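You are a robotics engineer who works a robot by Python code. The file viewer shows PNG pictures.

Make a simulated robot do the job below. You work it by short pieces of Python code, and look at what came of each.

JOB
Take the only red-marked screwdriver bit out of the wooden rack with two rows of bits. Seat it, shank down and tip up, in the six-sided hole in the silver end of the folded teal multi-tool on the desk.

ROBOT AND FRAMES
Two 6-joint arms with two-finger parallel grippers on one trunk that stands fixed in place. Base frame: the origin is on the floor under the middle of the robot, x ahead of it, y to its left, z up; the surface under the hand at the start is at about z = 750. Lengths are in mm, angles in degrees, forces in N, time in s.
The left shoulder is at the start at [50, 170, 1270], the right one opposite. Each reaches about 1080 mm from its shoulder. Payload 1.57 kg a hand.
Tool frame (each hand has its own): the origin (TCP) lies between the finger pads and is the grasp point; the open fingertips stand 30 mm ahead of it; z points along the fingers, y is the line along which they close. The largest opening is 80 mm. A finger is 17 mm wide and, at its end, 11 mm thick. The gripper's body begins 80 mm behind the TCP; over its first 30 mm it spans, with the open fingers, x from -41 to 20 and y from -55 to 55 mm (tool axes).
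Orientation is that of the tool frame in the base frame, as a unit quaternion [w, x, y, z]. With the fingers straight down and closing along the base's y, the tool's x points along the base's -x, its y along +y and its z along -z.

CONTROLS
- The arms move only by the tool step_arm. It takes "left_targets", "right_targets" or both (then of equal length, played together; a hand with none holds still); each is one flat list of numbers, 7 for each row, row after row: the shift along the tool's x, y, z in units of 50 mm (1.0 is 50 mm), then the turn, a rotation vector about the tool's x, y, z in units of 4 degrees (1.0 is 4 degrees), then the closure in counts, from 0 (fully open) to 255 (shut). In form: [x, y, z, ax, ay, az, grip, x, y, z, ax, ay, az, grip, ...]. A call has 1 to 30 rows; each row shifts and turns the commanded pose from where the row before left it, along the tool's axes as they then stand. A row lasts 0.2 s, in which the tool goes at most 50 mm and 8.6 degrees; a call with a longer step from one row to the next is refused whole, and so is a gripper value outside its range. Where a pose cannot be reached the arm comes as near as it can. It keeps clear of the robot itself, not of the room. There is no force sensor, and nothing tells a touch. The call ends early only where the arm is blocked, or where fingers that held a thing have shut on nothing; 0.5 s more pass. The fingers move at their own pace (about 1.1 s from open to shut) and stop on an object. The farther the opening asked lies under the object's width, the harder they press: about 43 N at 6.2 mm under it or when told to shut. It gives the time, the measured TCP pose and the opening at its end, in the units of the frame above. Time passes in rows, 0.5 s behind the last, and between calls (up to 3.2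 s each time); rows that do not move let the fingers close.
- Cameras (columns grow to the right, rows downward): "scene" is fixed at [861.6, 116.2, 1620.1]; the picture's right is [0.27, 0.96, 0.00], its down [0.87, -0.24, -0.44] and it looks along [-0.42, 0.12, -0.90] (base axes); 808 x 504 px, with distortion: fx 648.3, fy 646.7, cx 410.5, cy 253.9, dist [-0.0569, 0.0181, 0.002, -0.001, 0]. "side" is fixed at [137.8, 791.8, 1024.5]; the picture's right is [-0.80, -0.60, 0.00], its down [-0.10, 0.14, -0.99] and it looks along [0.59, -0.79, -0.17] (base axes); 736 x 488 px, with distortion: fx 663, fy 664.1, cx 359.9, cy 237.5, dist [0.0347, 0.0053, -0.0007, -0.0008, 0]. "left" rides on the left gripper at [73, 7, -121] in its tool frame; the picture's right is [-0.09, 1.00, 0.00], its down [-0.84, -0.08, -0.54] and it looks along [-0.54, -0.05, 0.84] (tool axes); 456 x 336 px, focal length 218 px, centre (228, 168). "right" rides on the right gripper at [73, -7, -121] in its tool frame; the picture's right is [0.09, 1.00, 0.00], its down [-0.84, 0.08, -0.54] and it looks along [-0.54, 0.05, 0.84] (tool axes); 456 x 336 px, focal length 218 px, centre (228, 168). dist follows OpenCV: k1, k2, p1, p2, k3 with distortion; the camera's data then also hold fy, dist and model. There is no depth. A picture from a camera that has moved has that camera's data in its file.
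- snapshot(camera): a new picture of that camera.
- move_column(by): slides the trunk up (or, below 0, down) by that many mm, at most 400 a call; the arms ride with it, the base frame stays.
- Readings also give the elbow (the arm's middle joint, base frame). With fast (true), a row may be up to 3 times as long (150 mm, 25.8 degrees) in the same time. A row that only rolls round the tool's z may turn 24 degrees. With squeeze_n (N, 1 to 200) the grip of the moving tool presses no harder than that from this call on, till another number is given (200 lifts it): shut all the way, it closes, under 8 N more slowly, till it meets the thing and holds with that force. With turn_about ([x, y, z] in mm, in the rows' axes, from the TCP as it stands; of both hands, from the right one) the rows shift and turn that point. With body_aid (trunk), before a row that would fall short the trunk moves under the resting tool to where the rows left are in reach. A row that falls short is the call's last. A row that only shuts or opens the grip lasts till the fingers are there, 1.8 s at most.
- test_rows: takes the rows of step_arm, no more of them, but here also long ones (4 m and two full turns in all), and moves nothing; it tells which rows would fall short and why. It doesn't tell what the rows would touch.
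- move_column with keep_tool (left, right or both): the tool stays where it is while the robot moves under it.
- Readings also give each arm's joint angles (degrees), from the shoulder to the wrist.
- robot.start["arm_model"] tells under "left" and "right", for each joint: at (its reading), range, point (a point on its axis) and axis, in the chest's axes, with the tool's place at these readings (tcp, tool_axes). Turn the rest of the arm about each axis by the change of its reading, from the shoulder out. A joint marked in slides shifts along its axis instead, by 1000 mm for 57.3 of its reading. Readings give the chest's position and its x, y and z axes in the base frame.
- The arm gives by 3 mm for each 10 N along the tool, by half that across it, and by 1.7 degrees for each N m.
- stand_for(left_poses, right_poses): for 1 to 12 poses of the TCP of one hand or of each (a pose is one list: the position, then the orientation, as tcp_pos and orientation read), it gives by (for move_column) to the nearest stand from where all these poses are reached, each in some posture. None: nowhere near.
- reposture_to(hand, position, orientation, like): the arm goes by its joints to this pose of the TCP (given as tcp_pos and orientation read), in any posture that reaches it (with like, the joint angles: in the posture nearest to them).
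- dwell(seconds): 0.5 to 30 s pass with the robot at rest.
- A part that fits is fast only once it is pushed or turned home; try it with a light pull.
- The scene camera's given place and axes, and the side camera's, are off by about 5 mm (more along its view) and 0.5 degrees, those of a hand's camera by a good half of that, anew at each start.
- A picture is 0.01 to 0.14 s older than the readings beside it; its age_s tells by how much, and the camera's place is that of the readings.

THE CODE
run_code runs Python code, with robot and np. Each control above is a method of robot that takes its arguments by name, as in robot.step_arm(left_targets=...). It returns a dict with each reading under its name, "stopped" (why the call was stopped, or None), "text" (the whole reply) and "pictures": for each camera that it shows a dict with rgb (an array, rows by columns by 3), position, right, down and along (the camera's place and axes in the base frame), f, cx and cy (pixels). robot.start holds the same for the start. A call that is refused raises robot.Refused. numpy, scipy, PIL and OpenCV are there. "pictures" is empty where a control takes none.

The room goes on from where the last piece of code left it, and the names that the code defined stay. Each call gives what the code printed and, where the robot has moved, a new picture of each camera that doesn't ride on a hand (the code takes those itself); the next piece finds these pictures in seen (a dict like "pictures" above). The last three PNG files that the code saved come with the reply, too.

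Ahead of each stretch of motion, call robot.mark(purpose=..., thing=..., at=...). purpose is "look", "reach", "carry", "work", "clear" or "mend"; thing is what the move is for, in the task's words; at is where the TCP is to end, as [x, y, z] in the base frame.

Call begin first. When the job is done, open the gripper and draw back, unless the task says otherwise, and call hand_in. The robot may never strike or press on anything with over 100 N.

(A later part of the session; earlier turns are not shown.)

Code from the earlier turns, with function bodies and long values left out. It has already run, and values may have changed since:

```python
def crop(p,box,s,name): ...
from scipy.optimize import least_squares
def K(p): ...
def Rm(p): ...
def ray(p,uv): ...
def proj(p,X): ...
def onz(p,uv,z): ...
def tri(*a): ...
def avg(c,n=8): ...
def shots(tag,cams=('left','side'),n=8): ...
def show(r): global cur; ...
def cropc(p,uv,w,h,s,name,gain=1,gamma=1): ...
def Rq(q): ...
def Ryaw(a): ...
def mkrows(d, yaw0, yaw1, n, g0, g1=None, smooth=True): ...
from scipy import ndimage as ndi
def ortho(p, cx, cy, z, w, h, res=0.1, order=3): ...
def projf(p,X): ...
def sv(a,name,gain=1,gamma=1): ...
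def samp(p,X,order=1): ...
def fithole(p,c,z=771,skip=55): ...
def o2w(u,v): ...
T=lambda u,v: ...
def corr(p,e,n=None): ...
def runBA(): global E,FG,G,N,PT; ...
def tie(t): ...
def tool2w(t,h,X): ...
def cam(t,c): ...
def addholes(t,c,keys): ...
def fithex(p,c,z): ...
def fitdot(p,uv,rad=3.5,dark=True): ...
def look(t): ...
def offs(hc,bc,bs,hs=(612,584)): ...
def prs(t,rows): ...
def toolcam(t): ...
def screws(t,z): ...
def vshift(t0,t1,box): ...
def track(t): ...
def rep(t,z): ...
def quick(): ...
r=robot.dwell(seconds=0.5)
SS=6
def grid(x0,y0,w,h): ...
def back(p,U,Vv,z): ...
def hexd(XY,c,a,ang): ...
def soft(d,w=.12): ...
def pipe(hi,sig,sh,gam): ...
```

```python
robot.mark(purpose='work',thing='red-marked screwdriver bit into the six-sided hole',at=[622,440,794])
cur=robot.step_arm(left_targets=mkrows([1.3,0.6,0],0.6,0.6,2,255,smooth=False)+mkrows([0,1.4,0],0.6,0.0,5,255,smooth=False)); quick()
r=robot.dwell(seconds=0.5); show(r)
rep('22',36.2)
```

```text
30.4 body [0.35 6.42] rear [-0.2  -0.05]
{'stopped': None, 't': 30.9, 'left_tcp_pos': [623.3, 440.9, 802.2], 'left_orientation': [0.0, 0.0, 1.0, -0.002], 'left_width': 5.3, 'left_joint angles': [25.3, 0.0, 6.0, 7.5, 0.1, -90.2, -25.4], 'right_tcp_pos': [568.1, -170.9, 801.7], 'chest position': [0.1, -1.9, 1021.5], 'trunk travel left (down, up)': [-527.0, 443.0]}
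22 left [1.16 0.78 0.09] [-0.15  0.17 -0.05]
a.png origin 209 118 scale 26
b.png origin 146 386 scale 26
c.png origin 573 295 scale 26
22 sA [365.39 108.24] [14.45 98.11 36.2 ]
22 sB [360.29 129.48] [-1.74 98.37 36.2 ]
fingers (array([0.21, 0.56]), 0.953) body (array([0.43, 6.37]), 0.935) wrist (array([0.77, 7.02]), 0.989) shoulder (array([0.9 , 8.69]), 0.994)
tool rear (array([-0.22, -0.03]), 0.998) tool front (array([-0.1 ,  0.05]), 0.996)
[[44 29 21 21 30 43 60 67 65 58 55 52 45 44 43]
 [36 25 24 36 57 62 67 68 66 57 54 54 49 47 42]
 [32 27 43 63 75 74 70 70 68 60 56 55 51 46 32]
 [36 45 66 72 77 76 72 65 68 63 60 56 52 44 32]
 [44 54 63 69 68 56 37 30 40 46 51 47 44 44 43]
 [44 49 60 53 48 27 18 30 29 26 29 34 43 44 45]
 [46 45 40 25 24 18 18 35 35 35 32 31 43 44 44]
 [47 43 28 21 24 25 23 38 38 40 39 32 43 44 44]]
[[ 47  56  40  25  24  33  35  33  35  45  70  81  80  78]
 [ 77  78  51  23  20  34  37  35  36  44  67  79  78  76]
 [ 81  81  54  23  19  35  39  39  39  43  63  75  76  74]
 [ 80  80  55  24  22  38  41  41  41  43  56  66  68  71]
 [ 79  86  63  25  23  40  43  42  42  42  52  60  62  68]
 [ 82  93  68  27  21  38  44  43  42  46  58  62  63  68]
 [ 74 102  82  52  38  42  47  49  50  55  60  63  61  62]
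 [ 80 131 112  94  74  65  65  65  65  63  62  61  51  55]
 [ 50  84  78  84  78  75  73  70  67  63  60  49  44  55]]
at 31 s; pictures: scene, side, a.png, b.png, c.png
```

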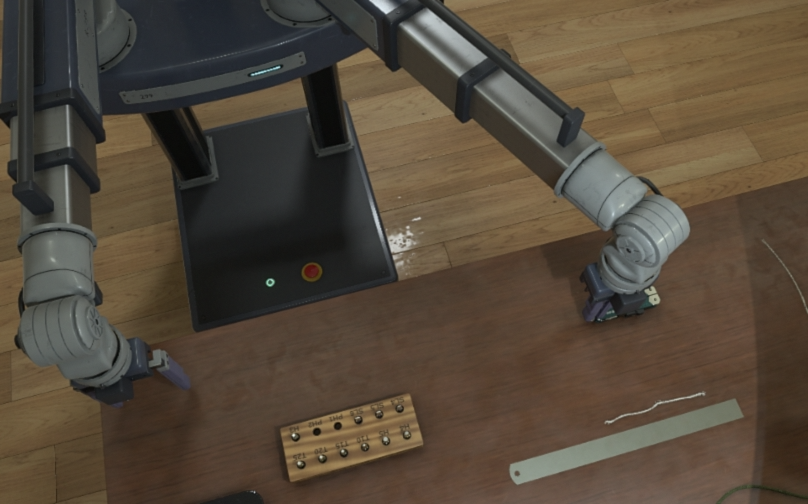

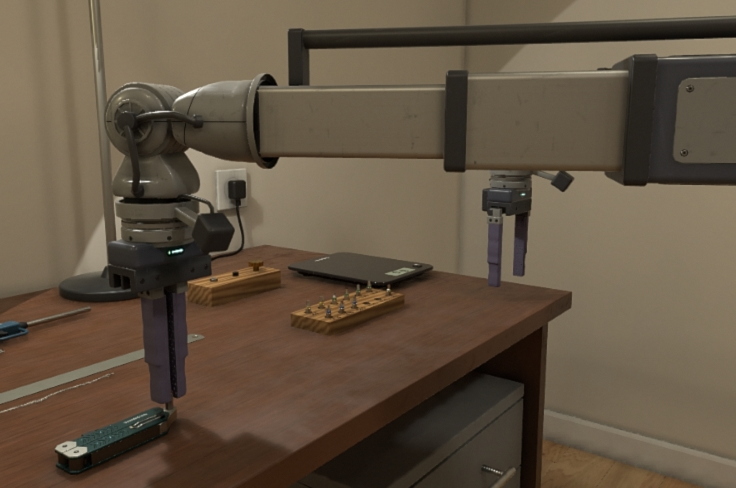

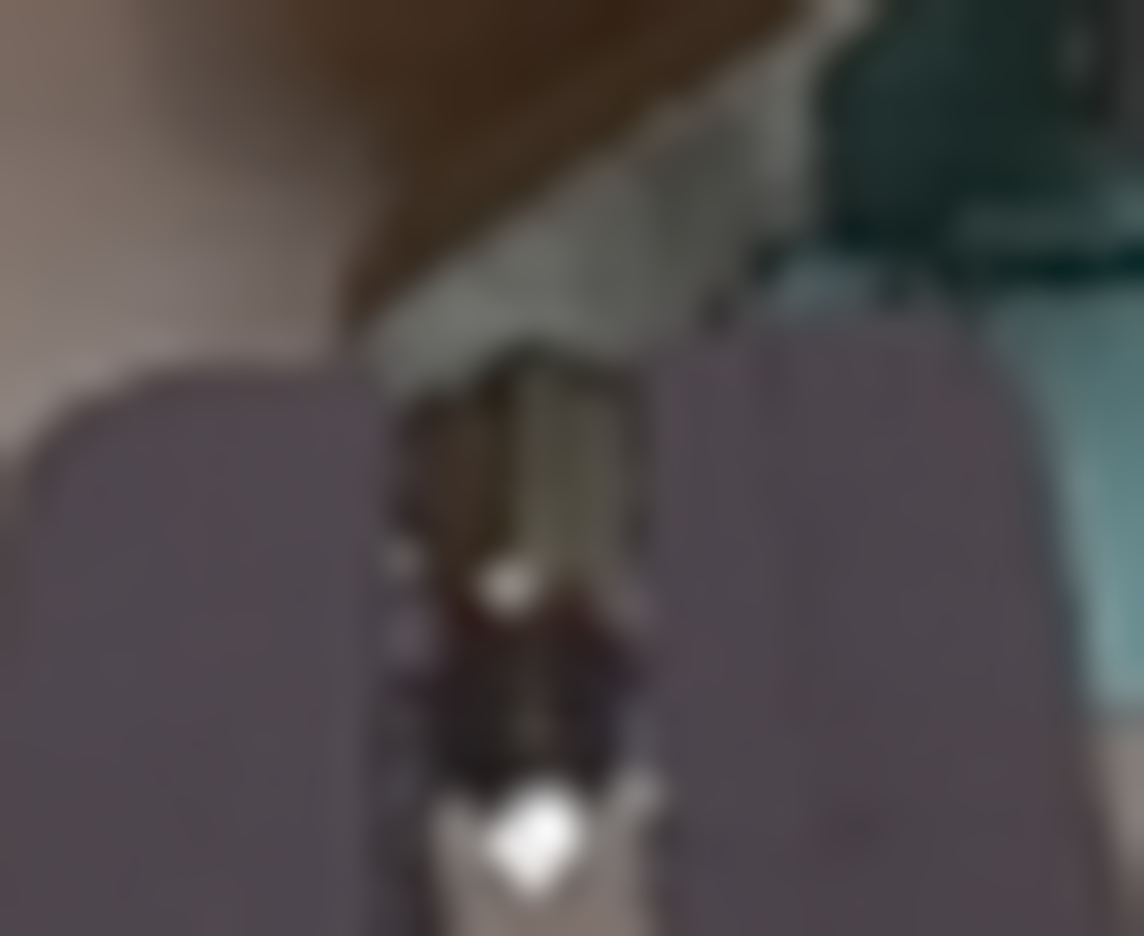

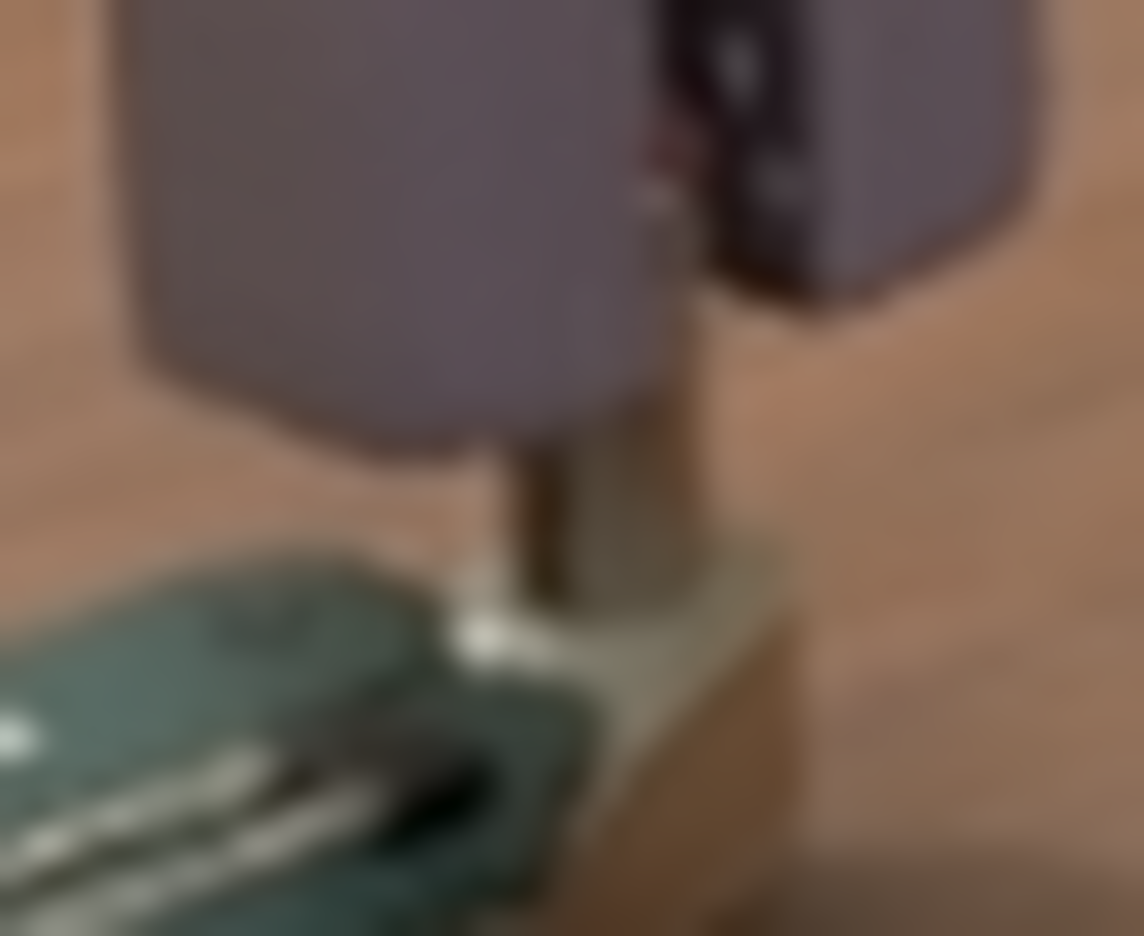

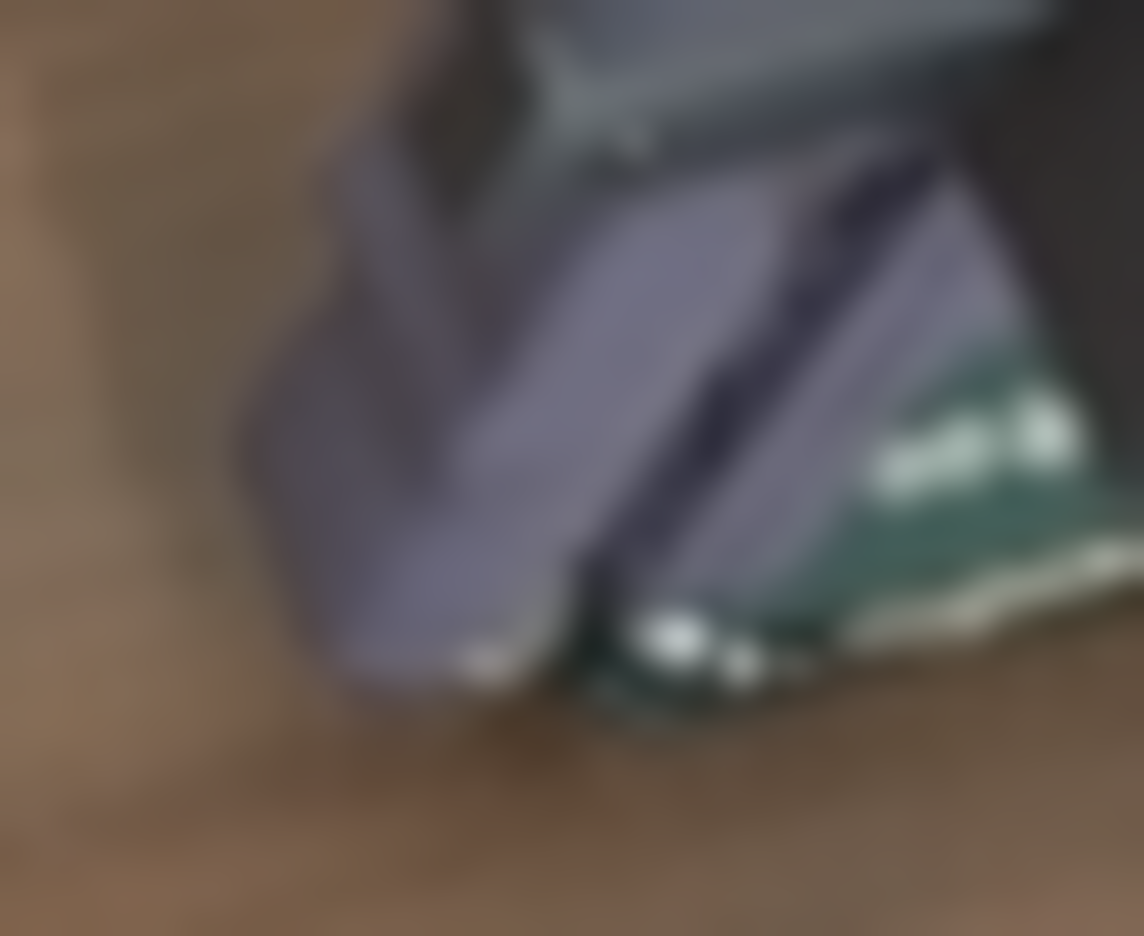

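```python
robot.mark(purpose='work',thing='red-marked screwdriver bit into the six-sided hole',at=[622,440,794])
for dz in (-1.0,-1.2):
    cur=robot.move_column(by=dz); f_,t_=quick()
    if t_[1]<-0.3: break
r=robot.dwell(seconds=0.5); show(r)
rep('23',34.5)
```

```text
31.8 body [-0.72  9.56] rear [-0.84  1.12]
32.4 body [-0.9   9.66] rear [-0.94  1.13]
{'stopped': None, 't': 33.0, 'left_tcp_pos': [623.0, 442.2, 798.1], 'left_orientation': [-0.001, -0.001, 1.0, 0.001], 'left_width': 5.3, 'left_joint angles': [25.3, 0.0, 6.0, 7.5, -0.2, -90.0, -25.2], 'right_tcp_pos': [569.2, -170.0, 798.0], 'chest position': [-0.1, -0.0, 1018.6], 'trunk travel left (down, up)': [-525.0, 445.0]}
23 left [-0.32  0.89 -0.61] [0.17 0.14 0.03]
a.png origin 209 118 scale 26
b.png origin 146 386 scale 26
c.png origin 573 295 scale 26
23 sA [367.41 106.52] [16.21 98.17 34.5 ]
23 sB [362.53 128.46] [-0.26 98.79 34.5 ]
fingers (array([-1.83,  1.09]), 0.943) body (array([-1.08, 10.17]), 0.942) wrist (array([ 0.14, 11.  ]), 0.99) shoulder (array([-0.87, 13.24]), 0.994)
tool rear (array([-1.02,  1.18]), 0.992) tool front (array([-1.9 ,  0.58]), 0.942)
[[30 25 21 20 20 19 19 25 37 52 64 75 75 68 58]
 [31 23 21 20 19 18 27 49 68 75 70 76 74 68 59]
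 [29 21 21 20 22 28 49 56 55 63 64 77 76 71 63]
 [28 21 20 24 36 44 64 43 42 54 58 74 71 68 60]
 [33 30 24 21 20 23 34 32 44 51 54 51 47 46 46]
 [45 45 33 14 12 16 21 32 45 44 40 38 41 42 44]
 [47 46 25  8 12 18 20 27 38 36 34 34 43 44 44]
 [46 43 22  4 10 18 16 11 21 26 28 32 44 44 44]]
[[ 49  49  48  48  48  47  41  49  76  80  80  80  78  77]
 [ 48  47  46  46  47  46  40  49  75  79  78  76  75  75]
 [ 44  43  42  43  47  50  39  48  73  78  76  74  73  74]
 [ 34  30  35  47  52  53  36  45  63  71  74  73  73  73]
 [ 26  13  24  46  51  52  34  47  64  63  67  73  74  74]
 [ 25  11  27  47  51  52  35  51  65  61  58  72  73  73]
 [ 41  23  29  47  51  50  45  57  67  59  52  71  74  72]
 [ 85  54  46  53  54  52  52  57  60  50  46  68  72  72]
 [108  68  59  58  57  54  53  53  47  43  46  68  74  76]]
at 33 s; pictures: scene, side, a.png, b.png, c.png
```

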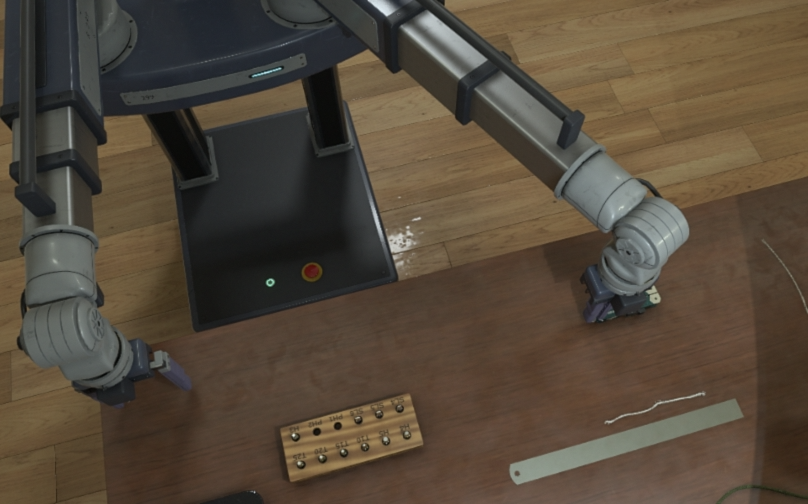

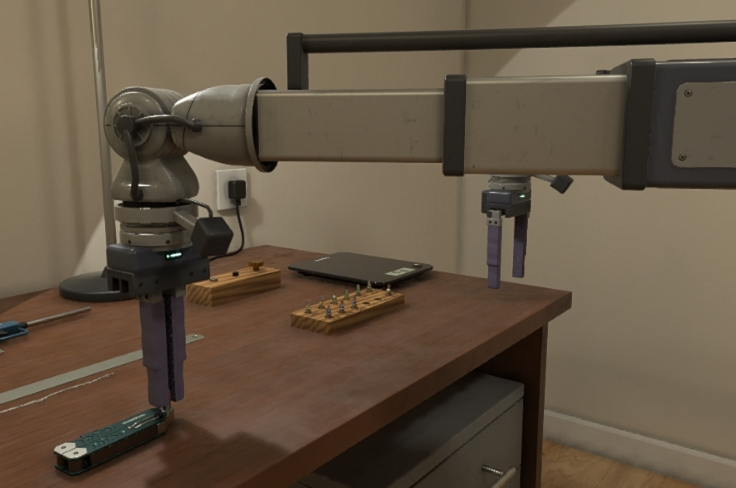

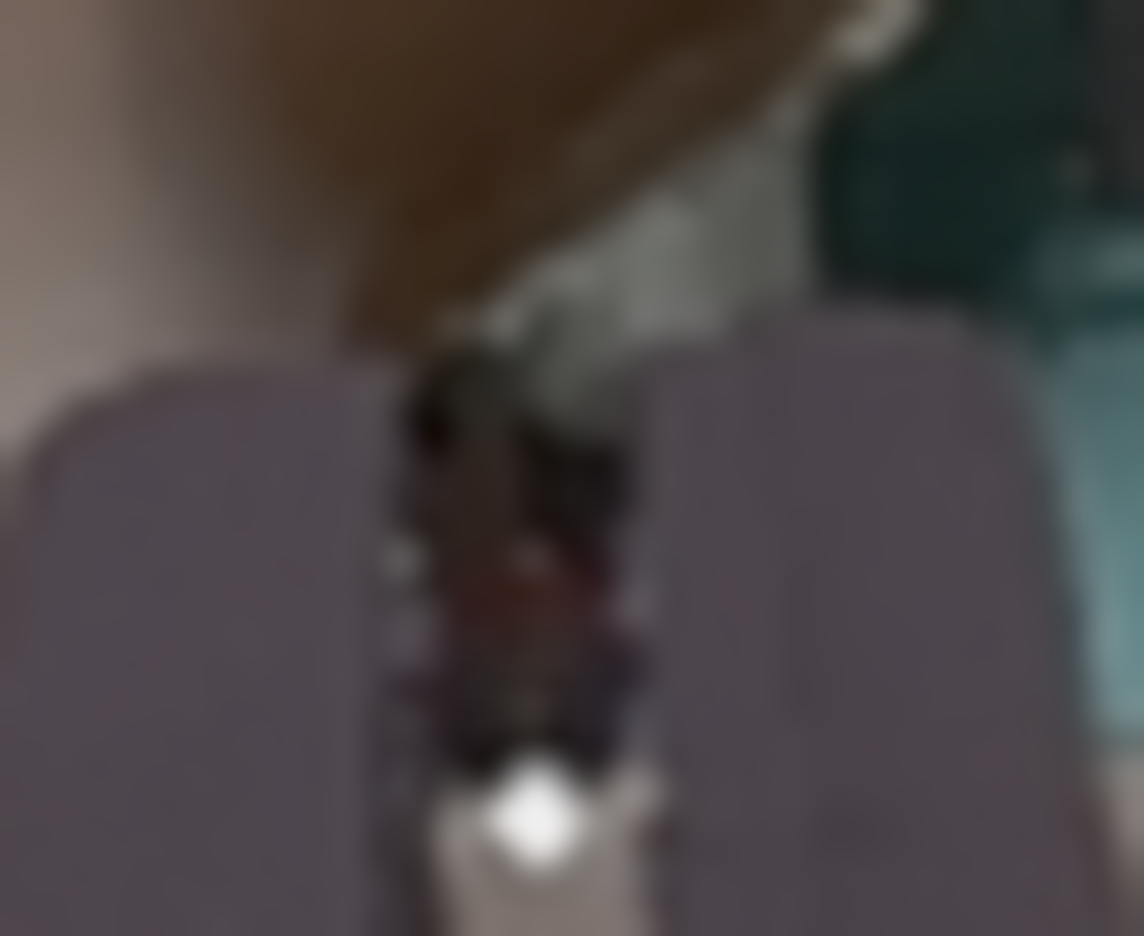

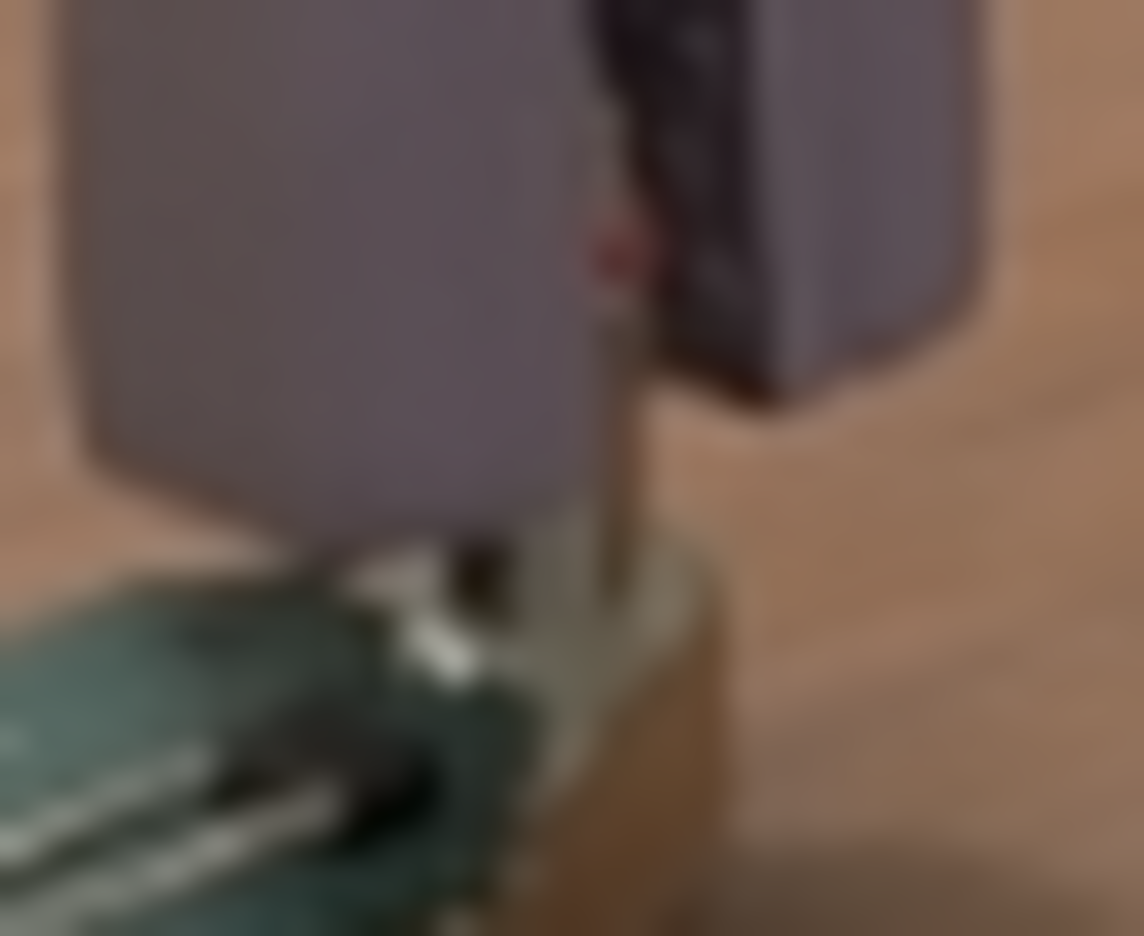

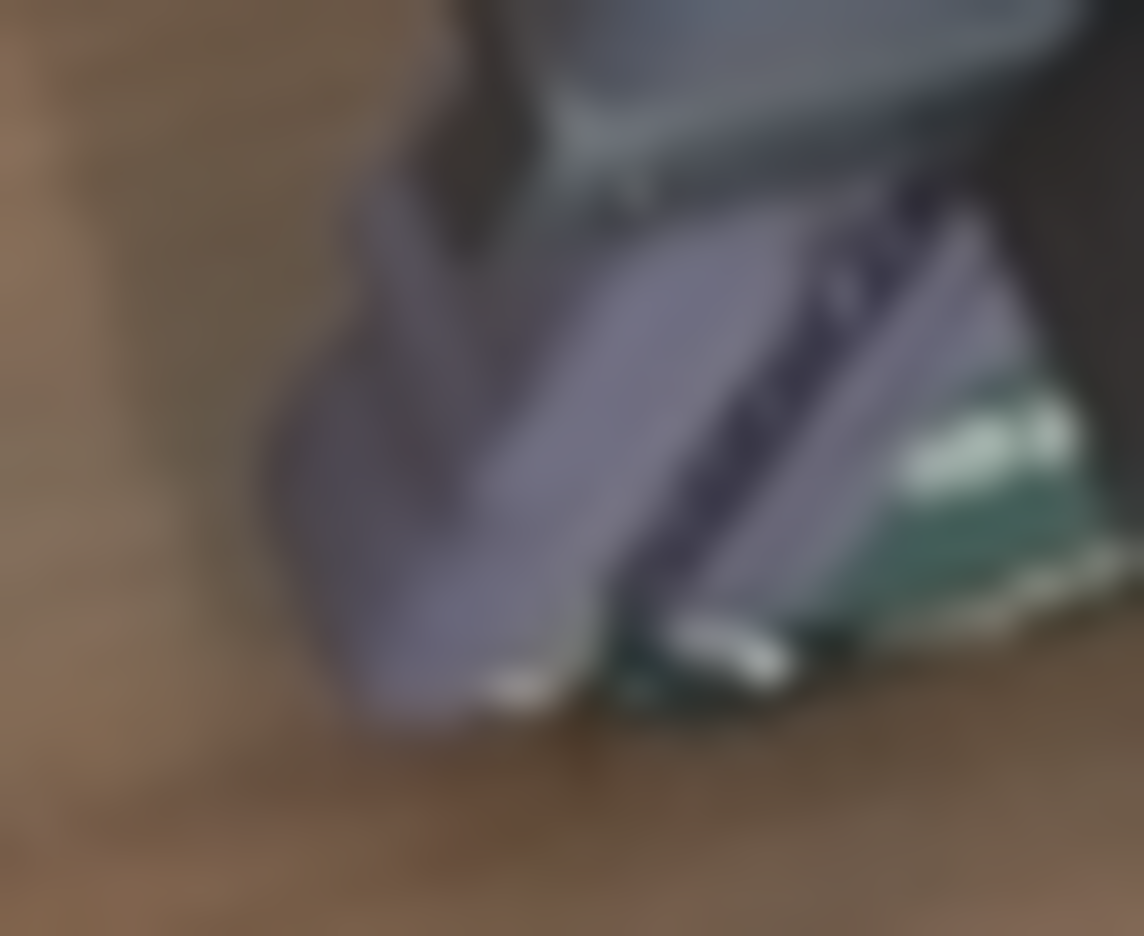

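```python
robot.mark(purpose='work',thing='red-marked screwdriver bit into the six-sided hole',at=[623,442,793])
def quick():
    shots('q',('side',),3)
    f_=vshift('12','q',(120,240,200,285))[0]; t_=vshift('23','q',(52,436,95,462))[0]
    print(cur['t'],cur['left_tcp_pos'],'body',f_,'wrist',vshift('12','q',(100,70,200,150))[0],'sh',vshift('23','q',(610,70,700,180))[0],'rear',t_); return f_,t_
for dz in (-2.0,-1.5):
    cur=robot.move_column(by=dz); f_,t_=quick()
    if t_[1]<-0.5: break
r=robot.dwell(seconds=0.5); show(r); quick()
look('24')
```

```text
33.6 [624.4, 442.9, 796.0] body [-0.64 11.94] wrist [ 0.53 12.99] sh [0.24 2.41] rear [-0.07 -0.01]
34.3 [623.7, 441.6, 796.0] body [-0.66 13.3 ] wrist [ 0.42 14.35] sh [0.26 4.12] rear [-0.34  0.14]
{'stopped': None, 't': 34.8, 'left_tcp_pos': [623.7, 441.6, 795.9], 'left_orientation': [-0.001, -0.001, 1.0, 0.001], 'left_width': 5.3, 'left_joint angles': [25.3, 0.0, 6.0, 7.5, -0.2, -90.1, -25.2], 'right_tcp_pos': [568.0, -170.1, 796.2], 'chest position': [0.9, -0.3, 1016.4], 'trunk travel left (down, up)': [-521.0, 449.0]}
34.8 [623.7, 441.6, 795.9] body [-0.77 13.36] wrist [ 0.32 14.45] sh [0.16 4.21] rear [-0.33  0.14]
24 left [ 0.9  -0.31 -0.33] [0.07 0.29 0.13]
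a.png origin 209 118 scale 26
b.png origin 146 386 scale 26
c.png origin 573 295 scale 26
at 35 s; pictures: scene, side, a.png, b.png, c.png
```

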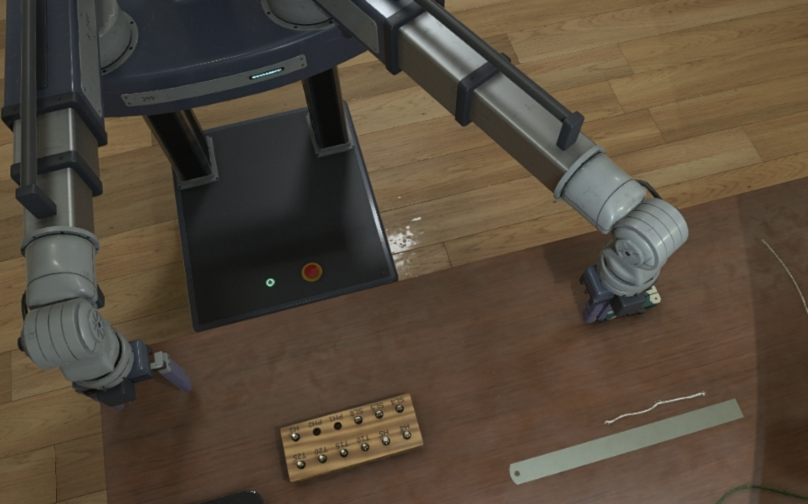

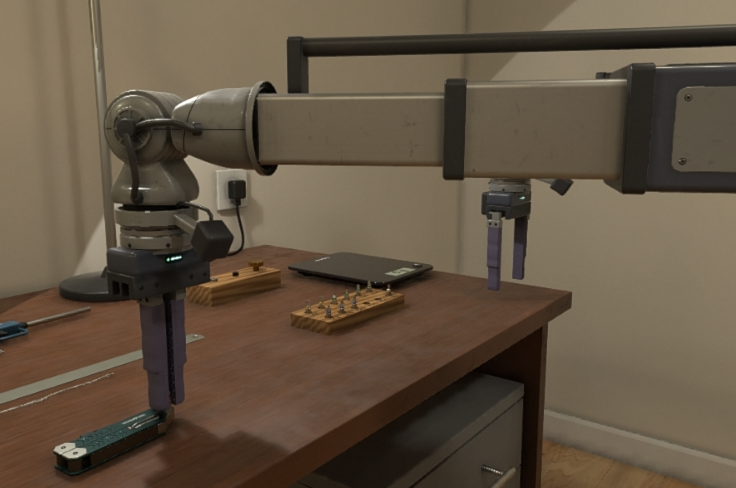

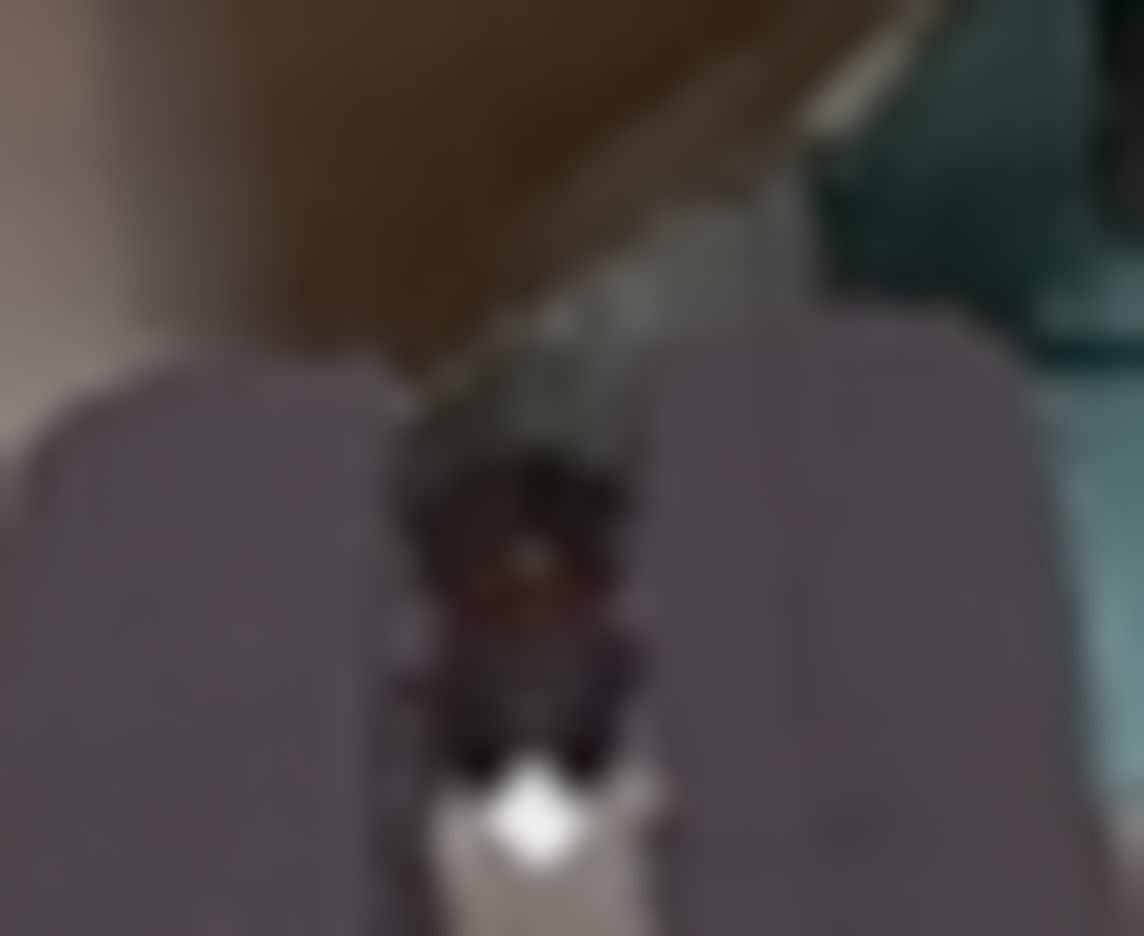

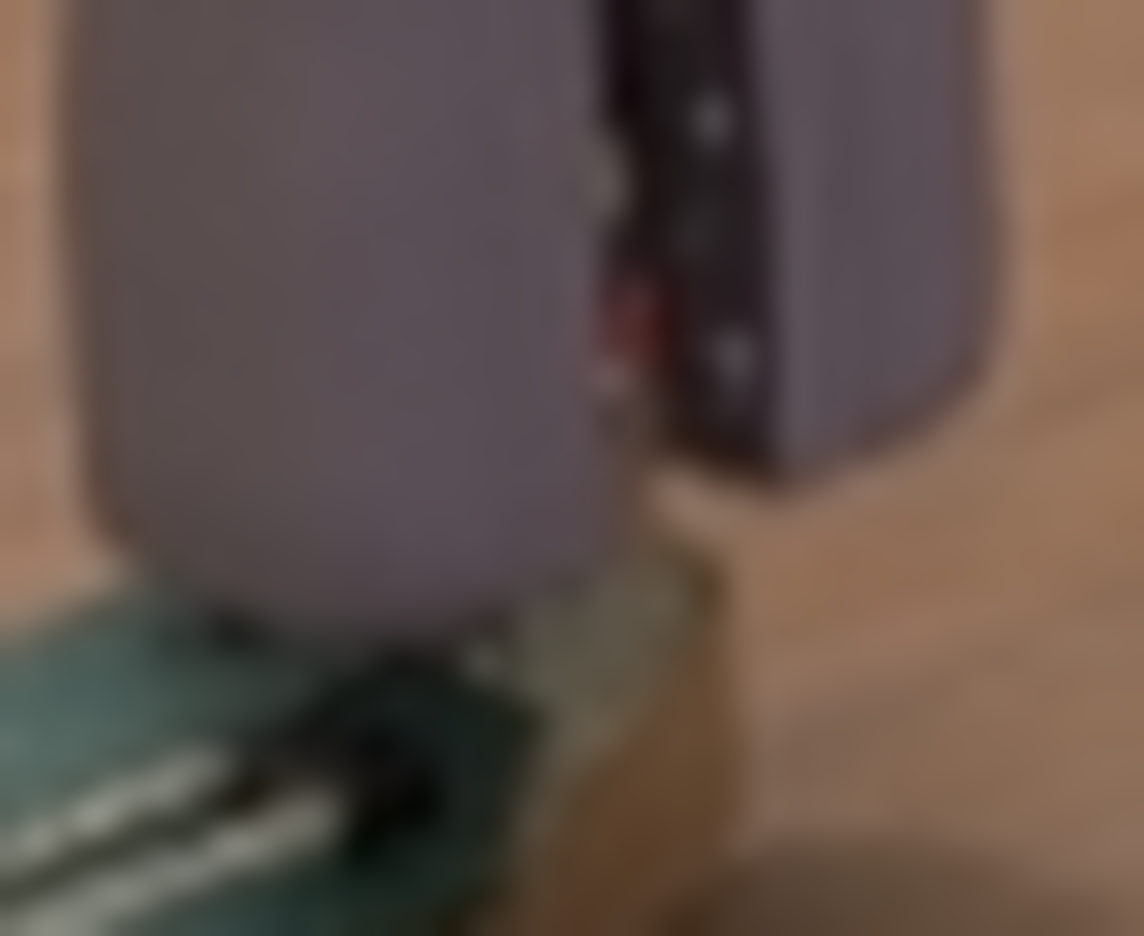

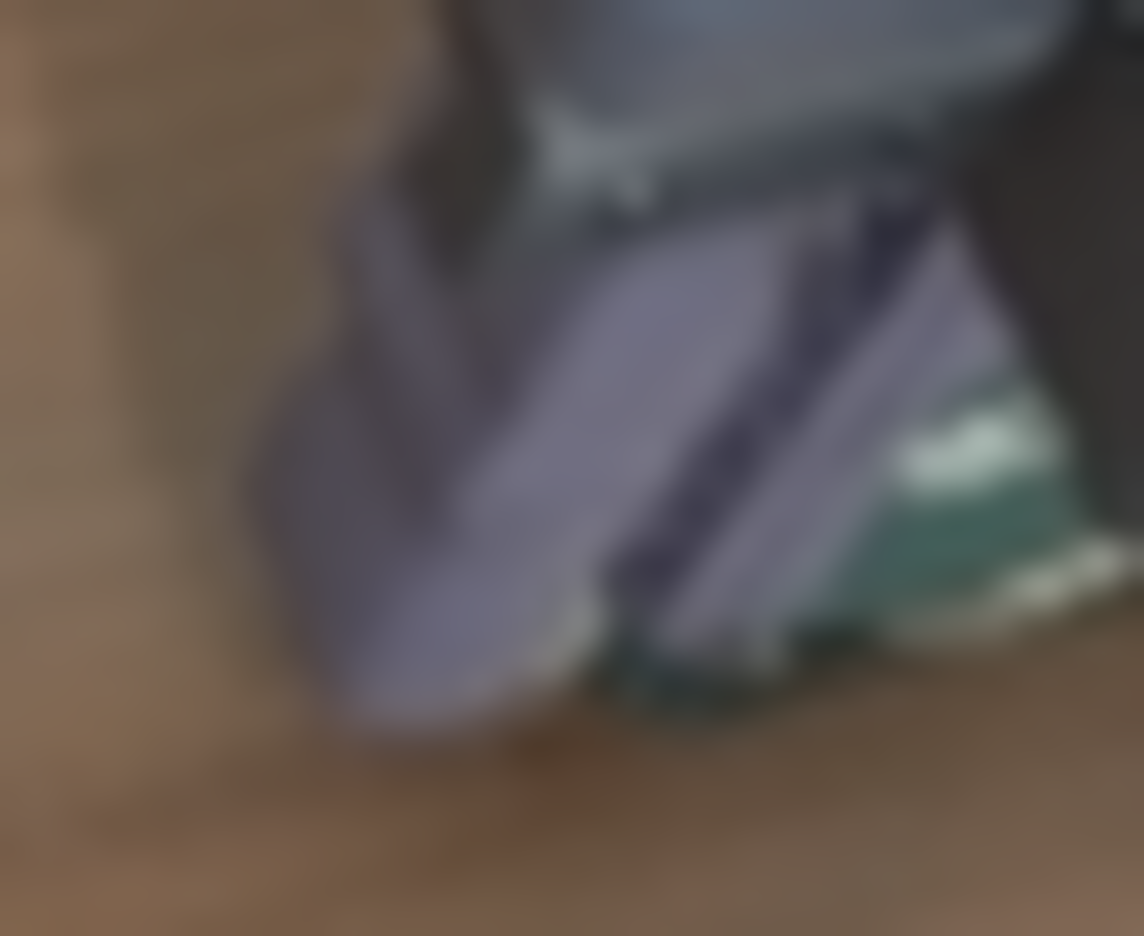

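```python
robot.mark(purpose='work',thing='red-marked screwdriver bit into the six-sided hole',at=[623,442,793])
last=13.36
for dz in (-1.5,-1.5):
    cur=robot.move_column(by=dz); f_,t_=quick()
    if t_[1]<-0.5 or f_[1]-last<0.7: break
    last=f_[1]
r=robot.dwell(seconds=0.5); show(r); quick()
look('25')
```

```text
35.5 [624.3, 443.0, 793.8] body [-0.54 14.66] wrist [ 0.65 15.93] sh [0.39 6.2 ] rear [-0.37  0.1 ]
36.1 [624.3, 442.8, 793.4] body [ 0.42 15.53] wrist [ 2.22 17.04] sh [1.45 8.06] rear [-0.35  0.1 ]
{'stopped': None, 't': 36.6, 'left_tcp_pos': [624.3, 442.7, 793.3], 'left_orientation': [0.0, -0.002, 1.0, 0.005], 'left_width': 5.3, 'left_joint angles': [25.2, 0.0, 6.0, 7.5, -0.6, -89.8, -25.1], 'right_tcp_pos': [569.1, -171.1, 794.6], 'chest position': [-0.7, -1.1, 1012.0], 'trunk travel left (down, up)': [-518.0, 452.0]}
36.6 [624.3, 442.7, 793.3] body [ 0.7  15.65] wrist [ 2.7  17.23] sh [1.5  8.39] rear [-0.36  0.1 ]
25 left [ 1.57  0.85 -0.59] [0.62 0.04 0.11]
a.png origin 209 118 scale 26
b.png origin 146 386 scale 26
c.png origin 573 295 scale 26
at 37 s; pictures: scene, side, a.png, b.png, c.png
```

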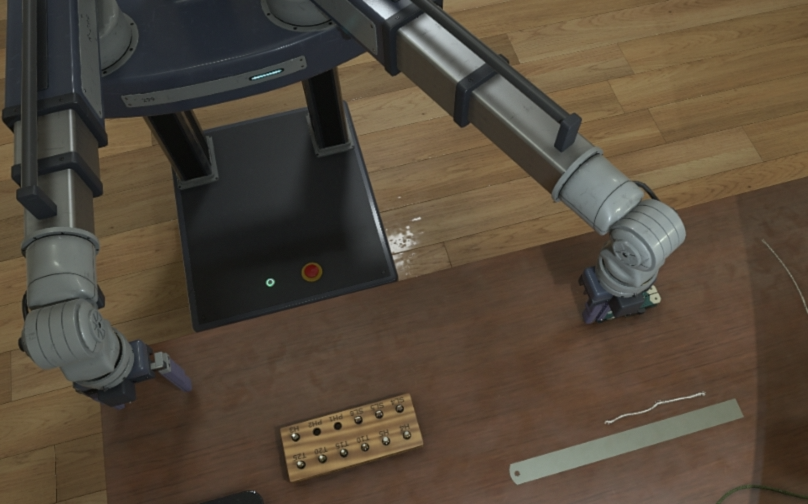

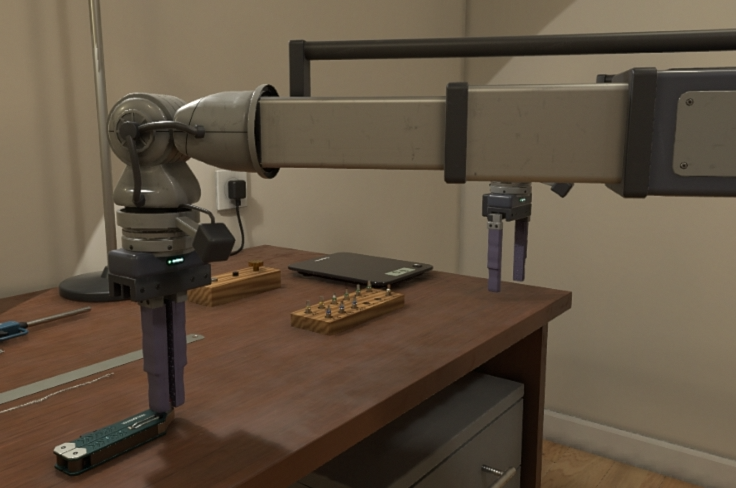

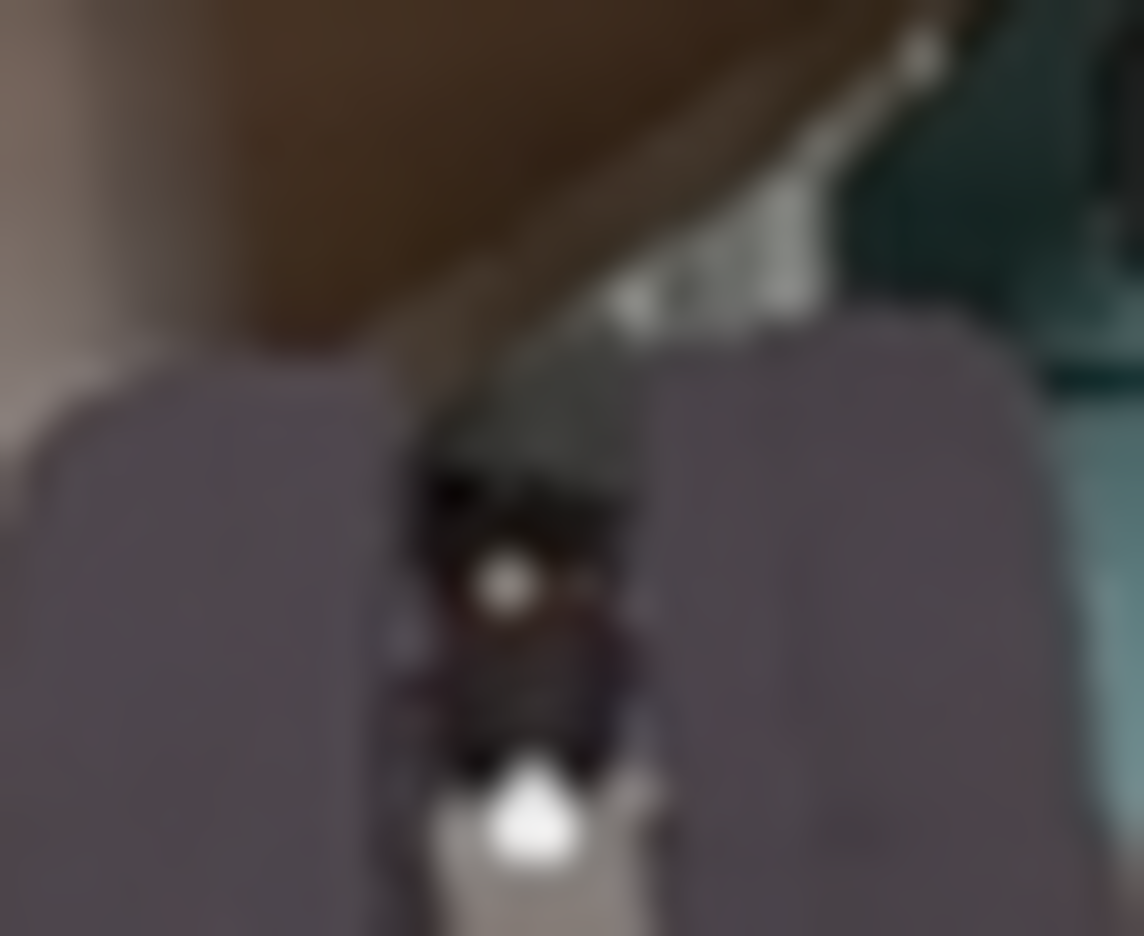

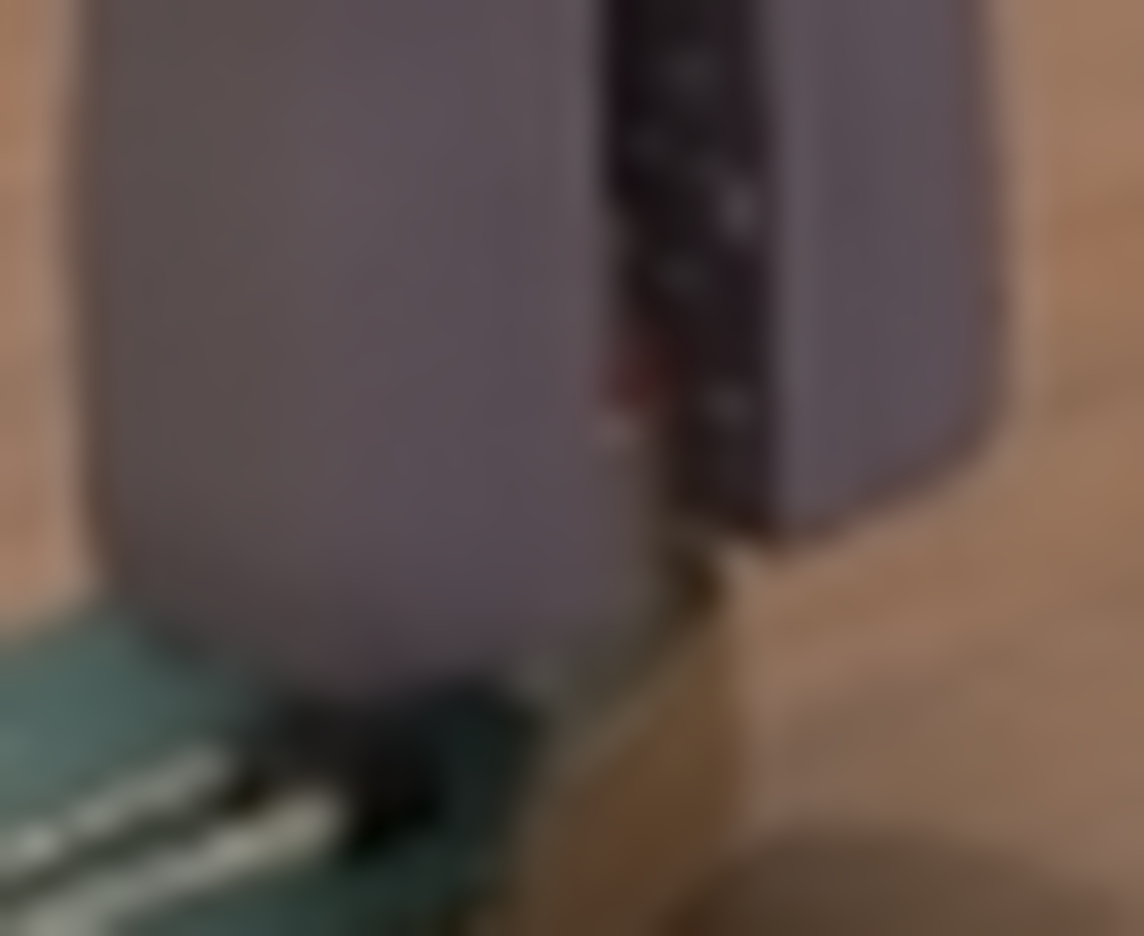

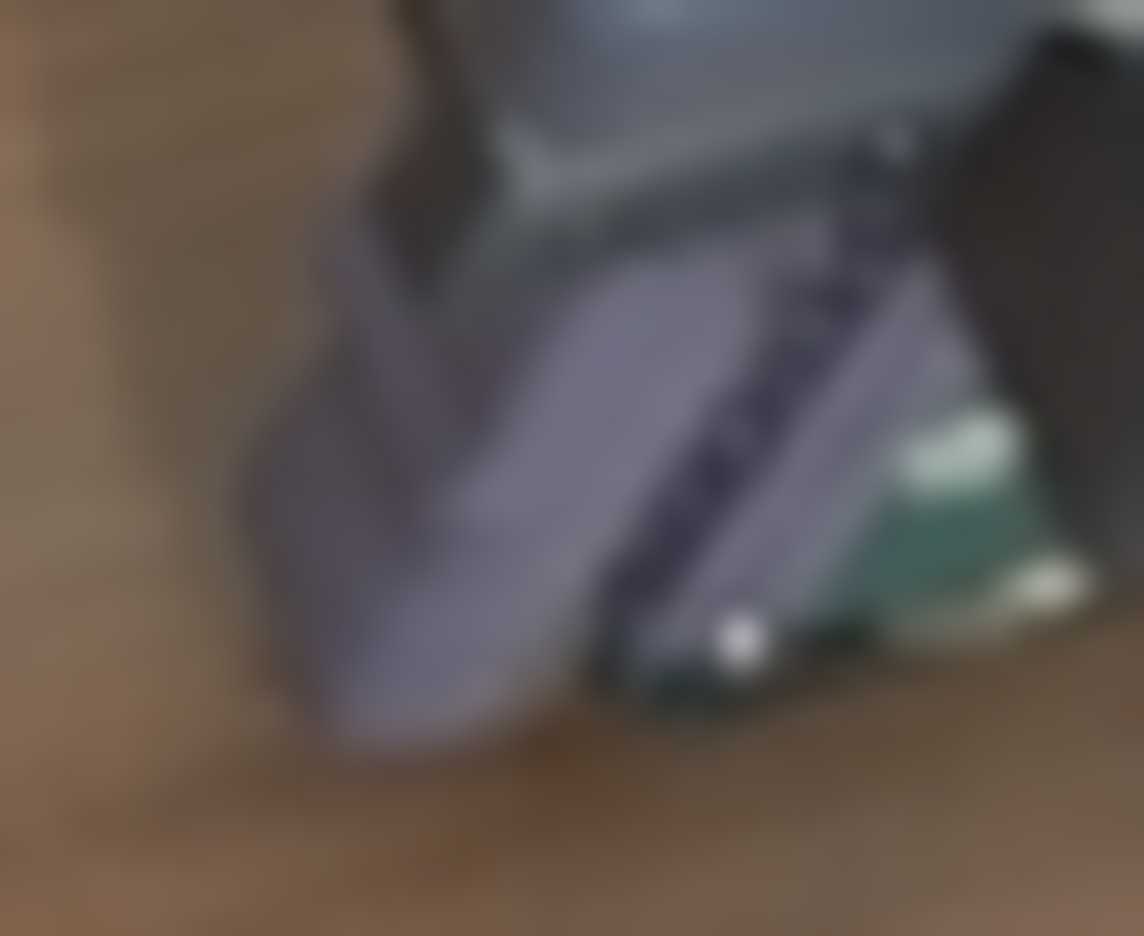

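```python
robot.mark(purpose='work',thing='red-marked screwdriver bit (light pull to check the fit)',at=[624,442,795.5])
cur=robot.move_column(by=3.5); quick()
r=robot.dwell(seconds=0.5); show(r); quick()
look('26')
for t in ['24','26']: print(t,'front',vshift('25',t,(125,422,166,442)),'mid',vshift('25',t,(95,425,135,455)))
```

```text
37.1 [623.2, 443.1, 794.4] body [-0.75 14.81] wrist [ 0.45 16.23] sh [-0.81  6.21] rear [-0.65  0.05]
{'stopped': None, 't': 37.7, 'left_tcp_pos': [623.1, 443.1, 794.7], 'left_orientation': [-0.001, -0.001, 1.0, 0.001], 'left_width': 5.3, 'left_joint angles': [25.3, 0.0, 6.0, 7.5, -0.2, -90.0, -25.2], 'right_tcp_pos': [568.6, -170.4, 795.6], 'chest position': [-0.2, 0.3, 1015.8], 'trunk travel left (down, up)': [-522.0, 448.0]}
37.7 [623.1, 443.1, 794.7] body [-1.13 14.32] wrist [ 0.1  15.47] sh [-0.38  5.26] rear [-0.95  0.14]
26 left [ 1.25  2.42 -0.5 ] [0.18 0.22 0.15]
a.png origin 209 118 scale 26
b.png origin 146 386 scale 26
c.png origin 573 295 scale 26
24 front (array([-0.03,  0.02]), 0.994) mid (array([ 0.02, -0.  ]), 0.995)
26 front (array([-0.57, -0.27]), 0.976) mid (array([-0.62, -0.15]), 0.95)
at 38 s; pictures: scene, side, a.png, b.png, c.png
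```

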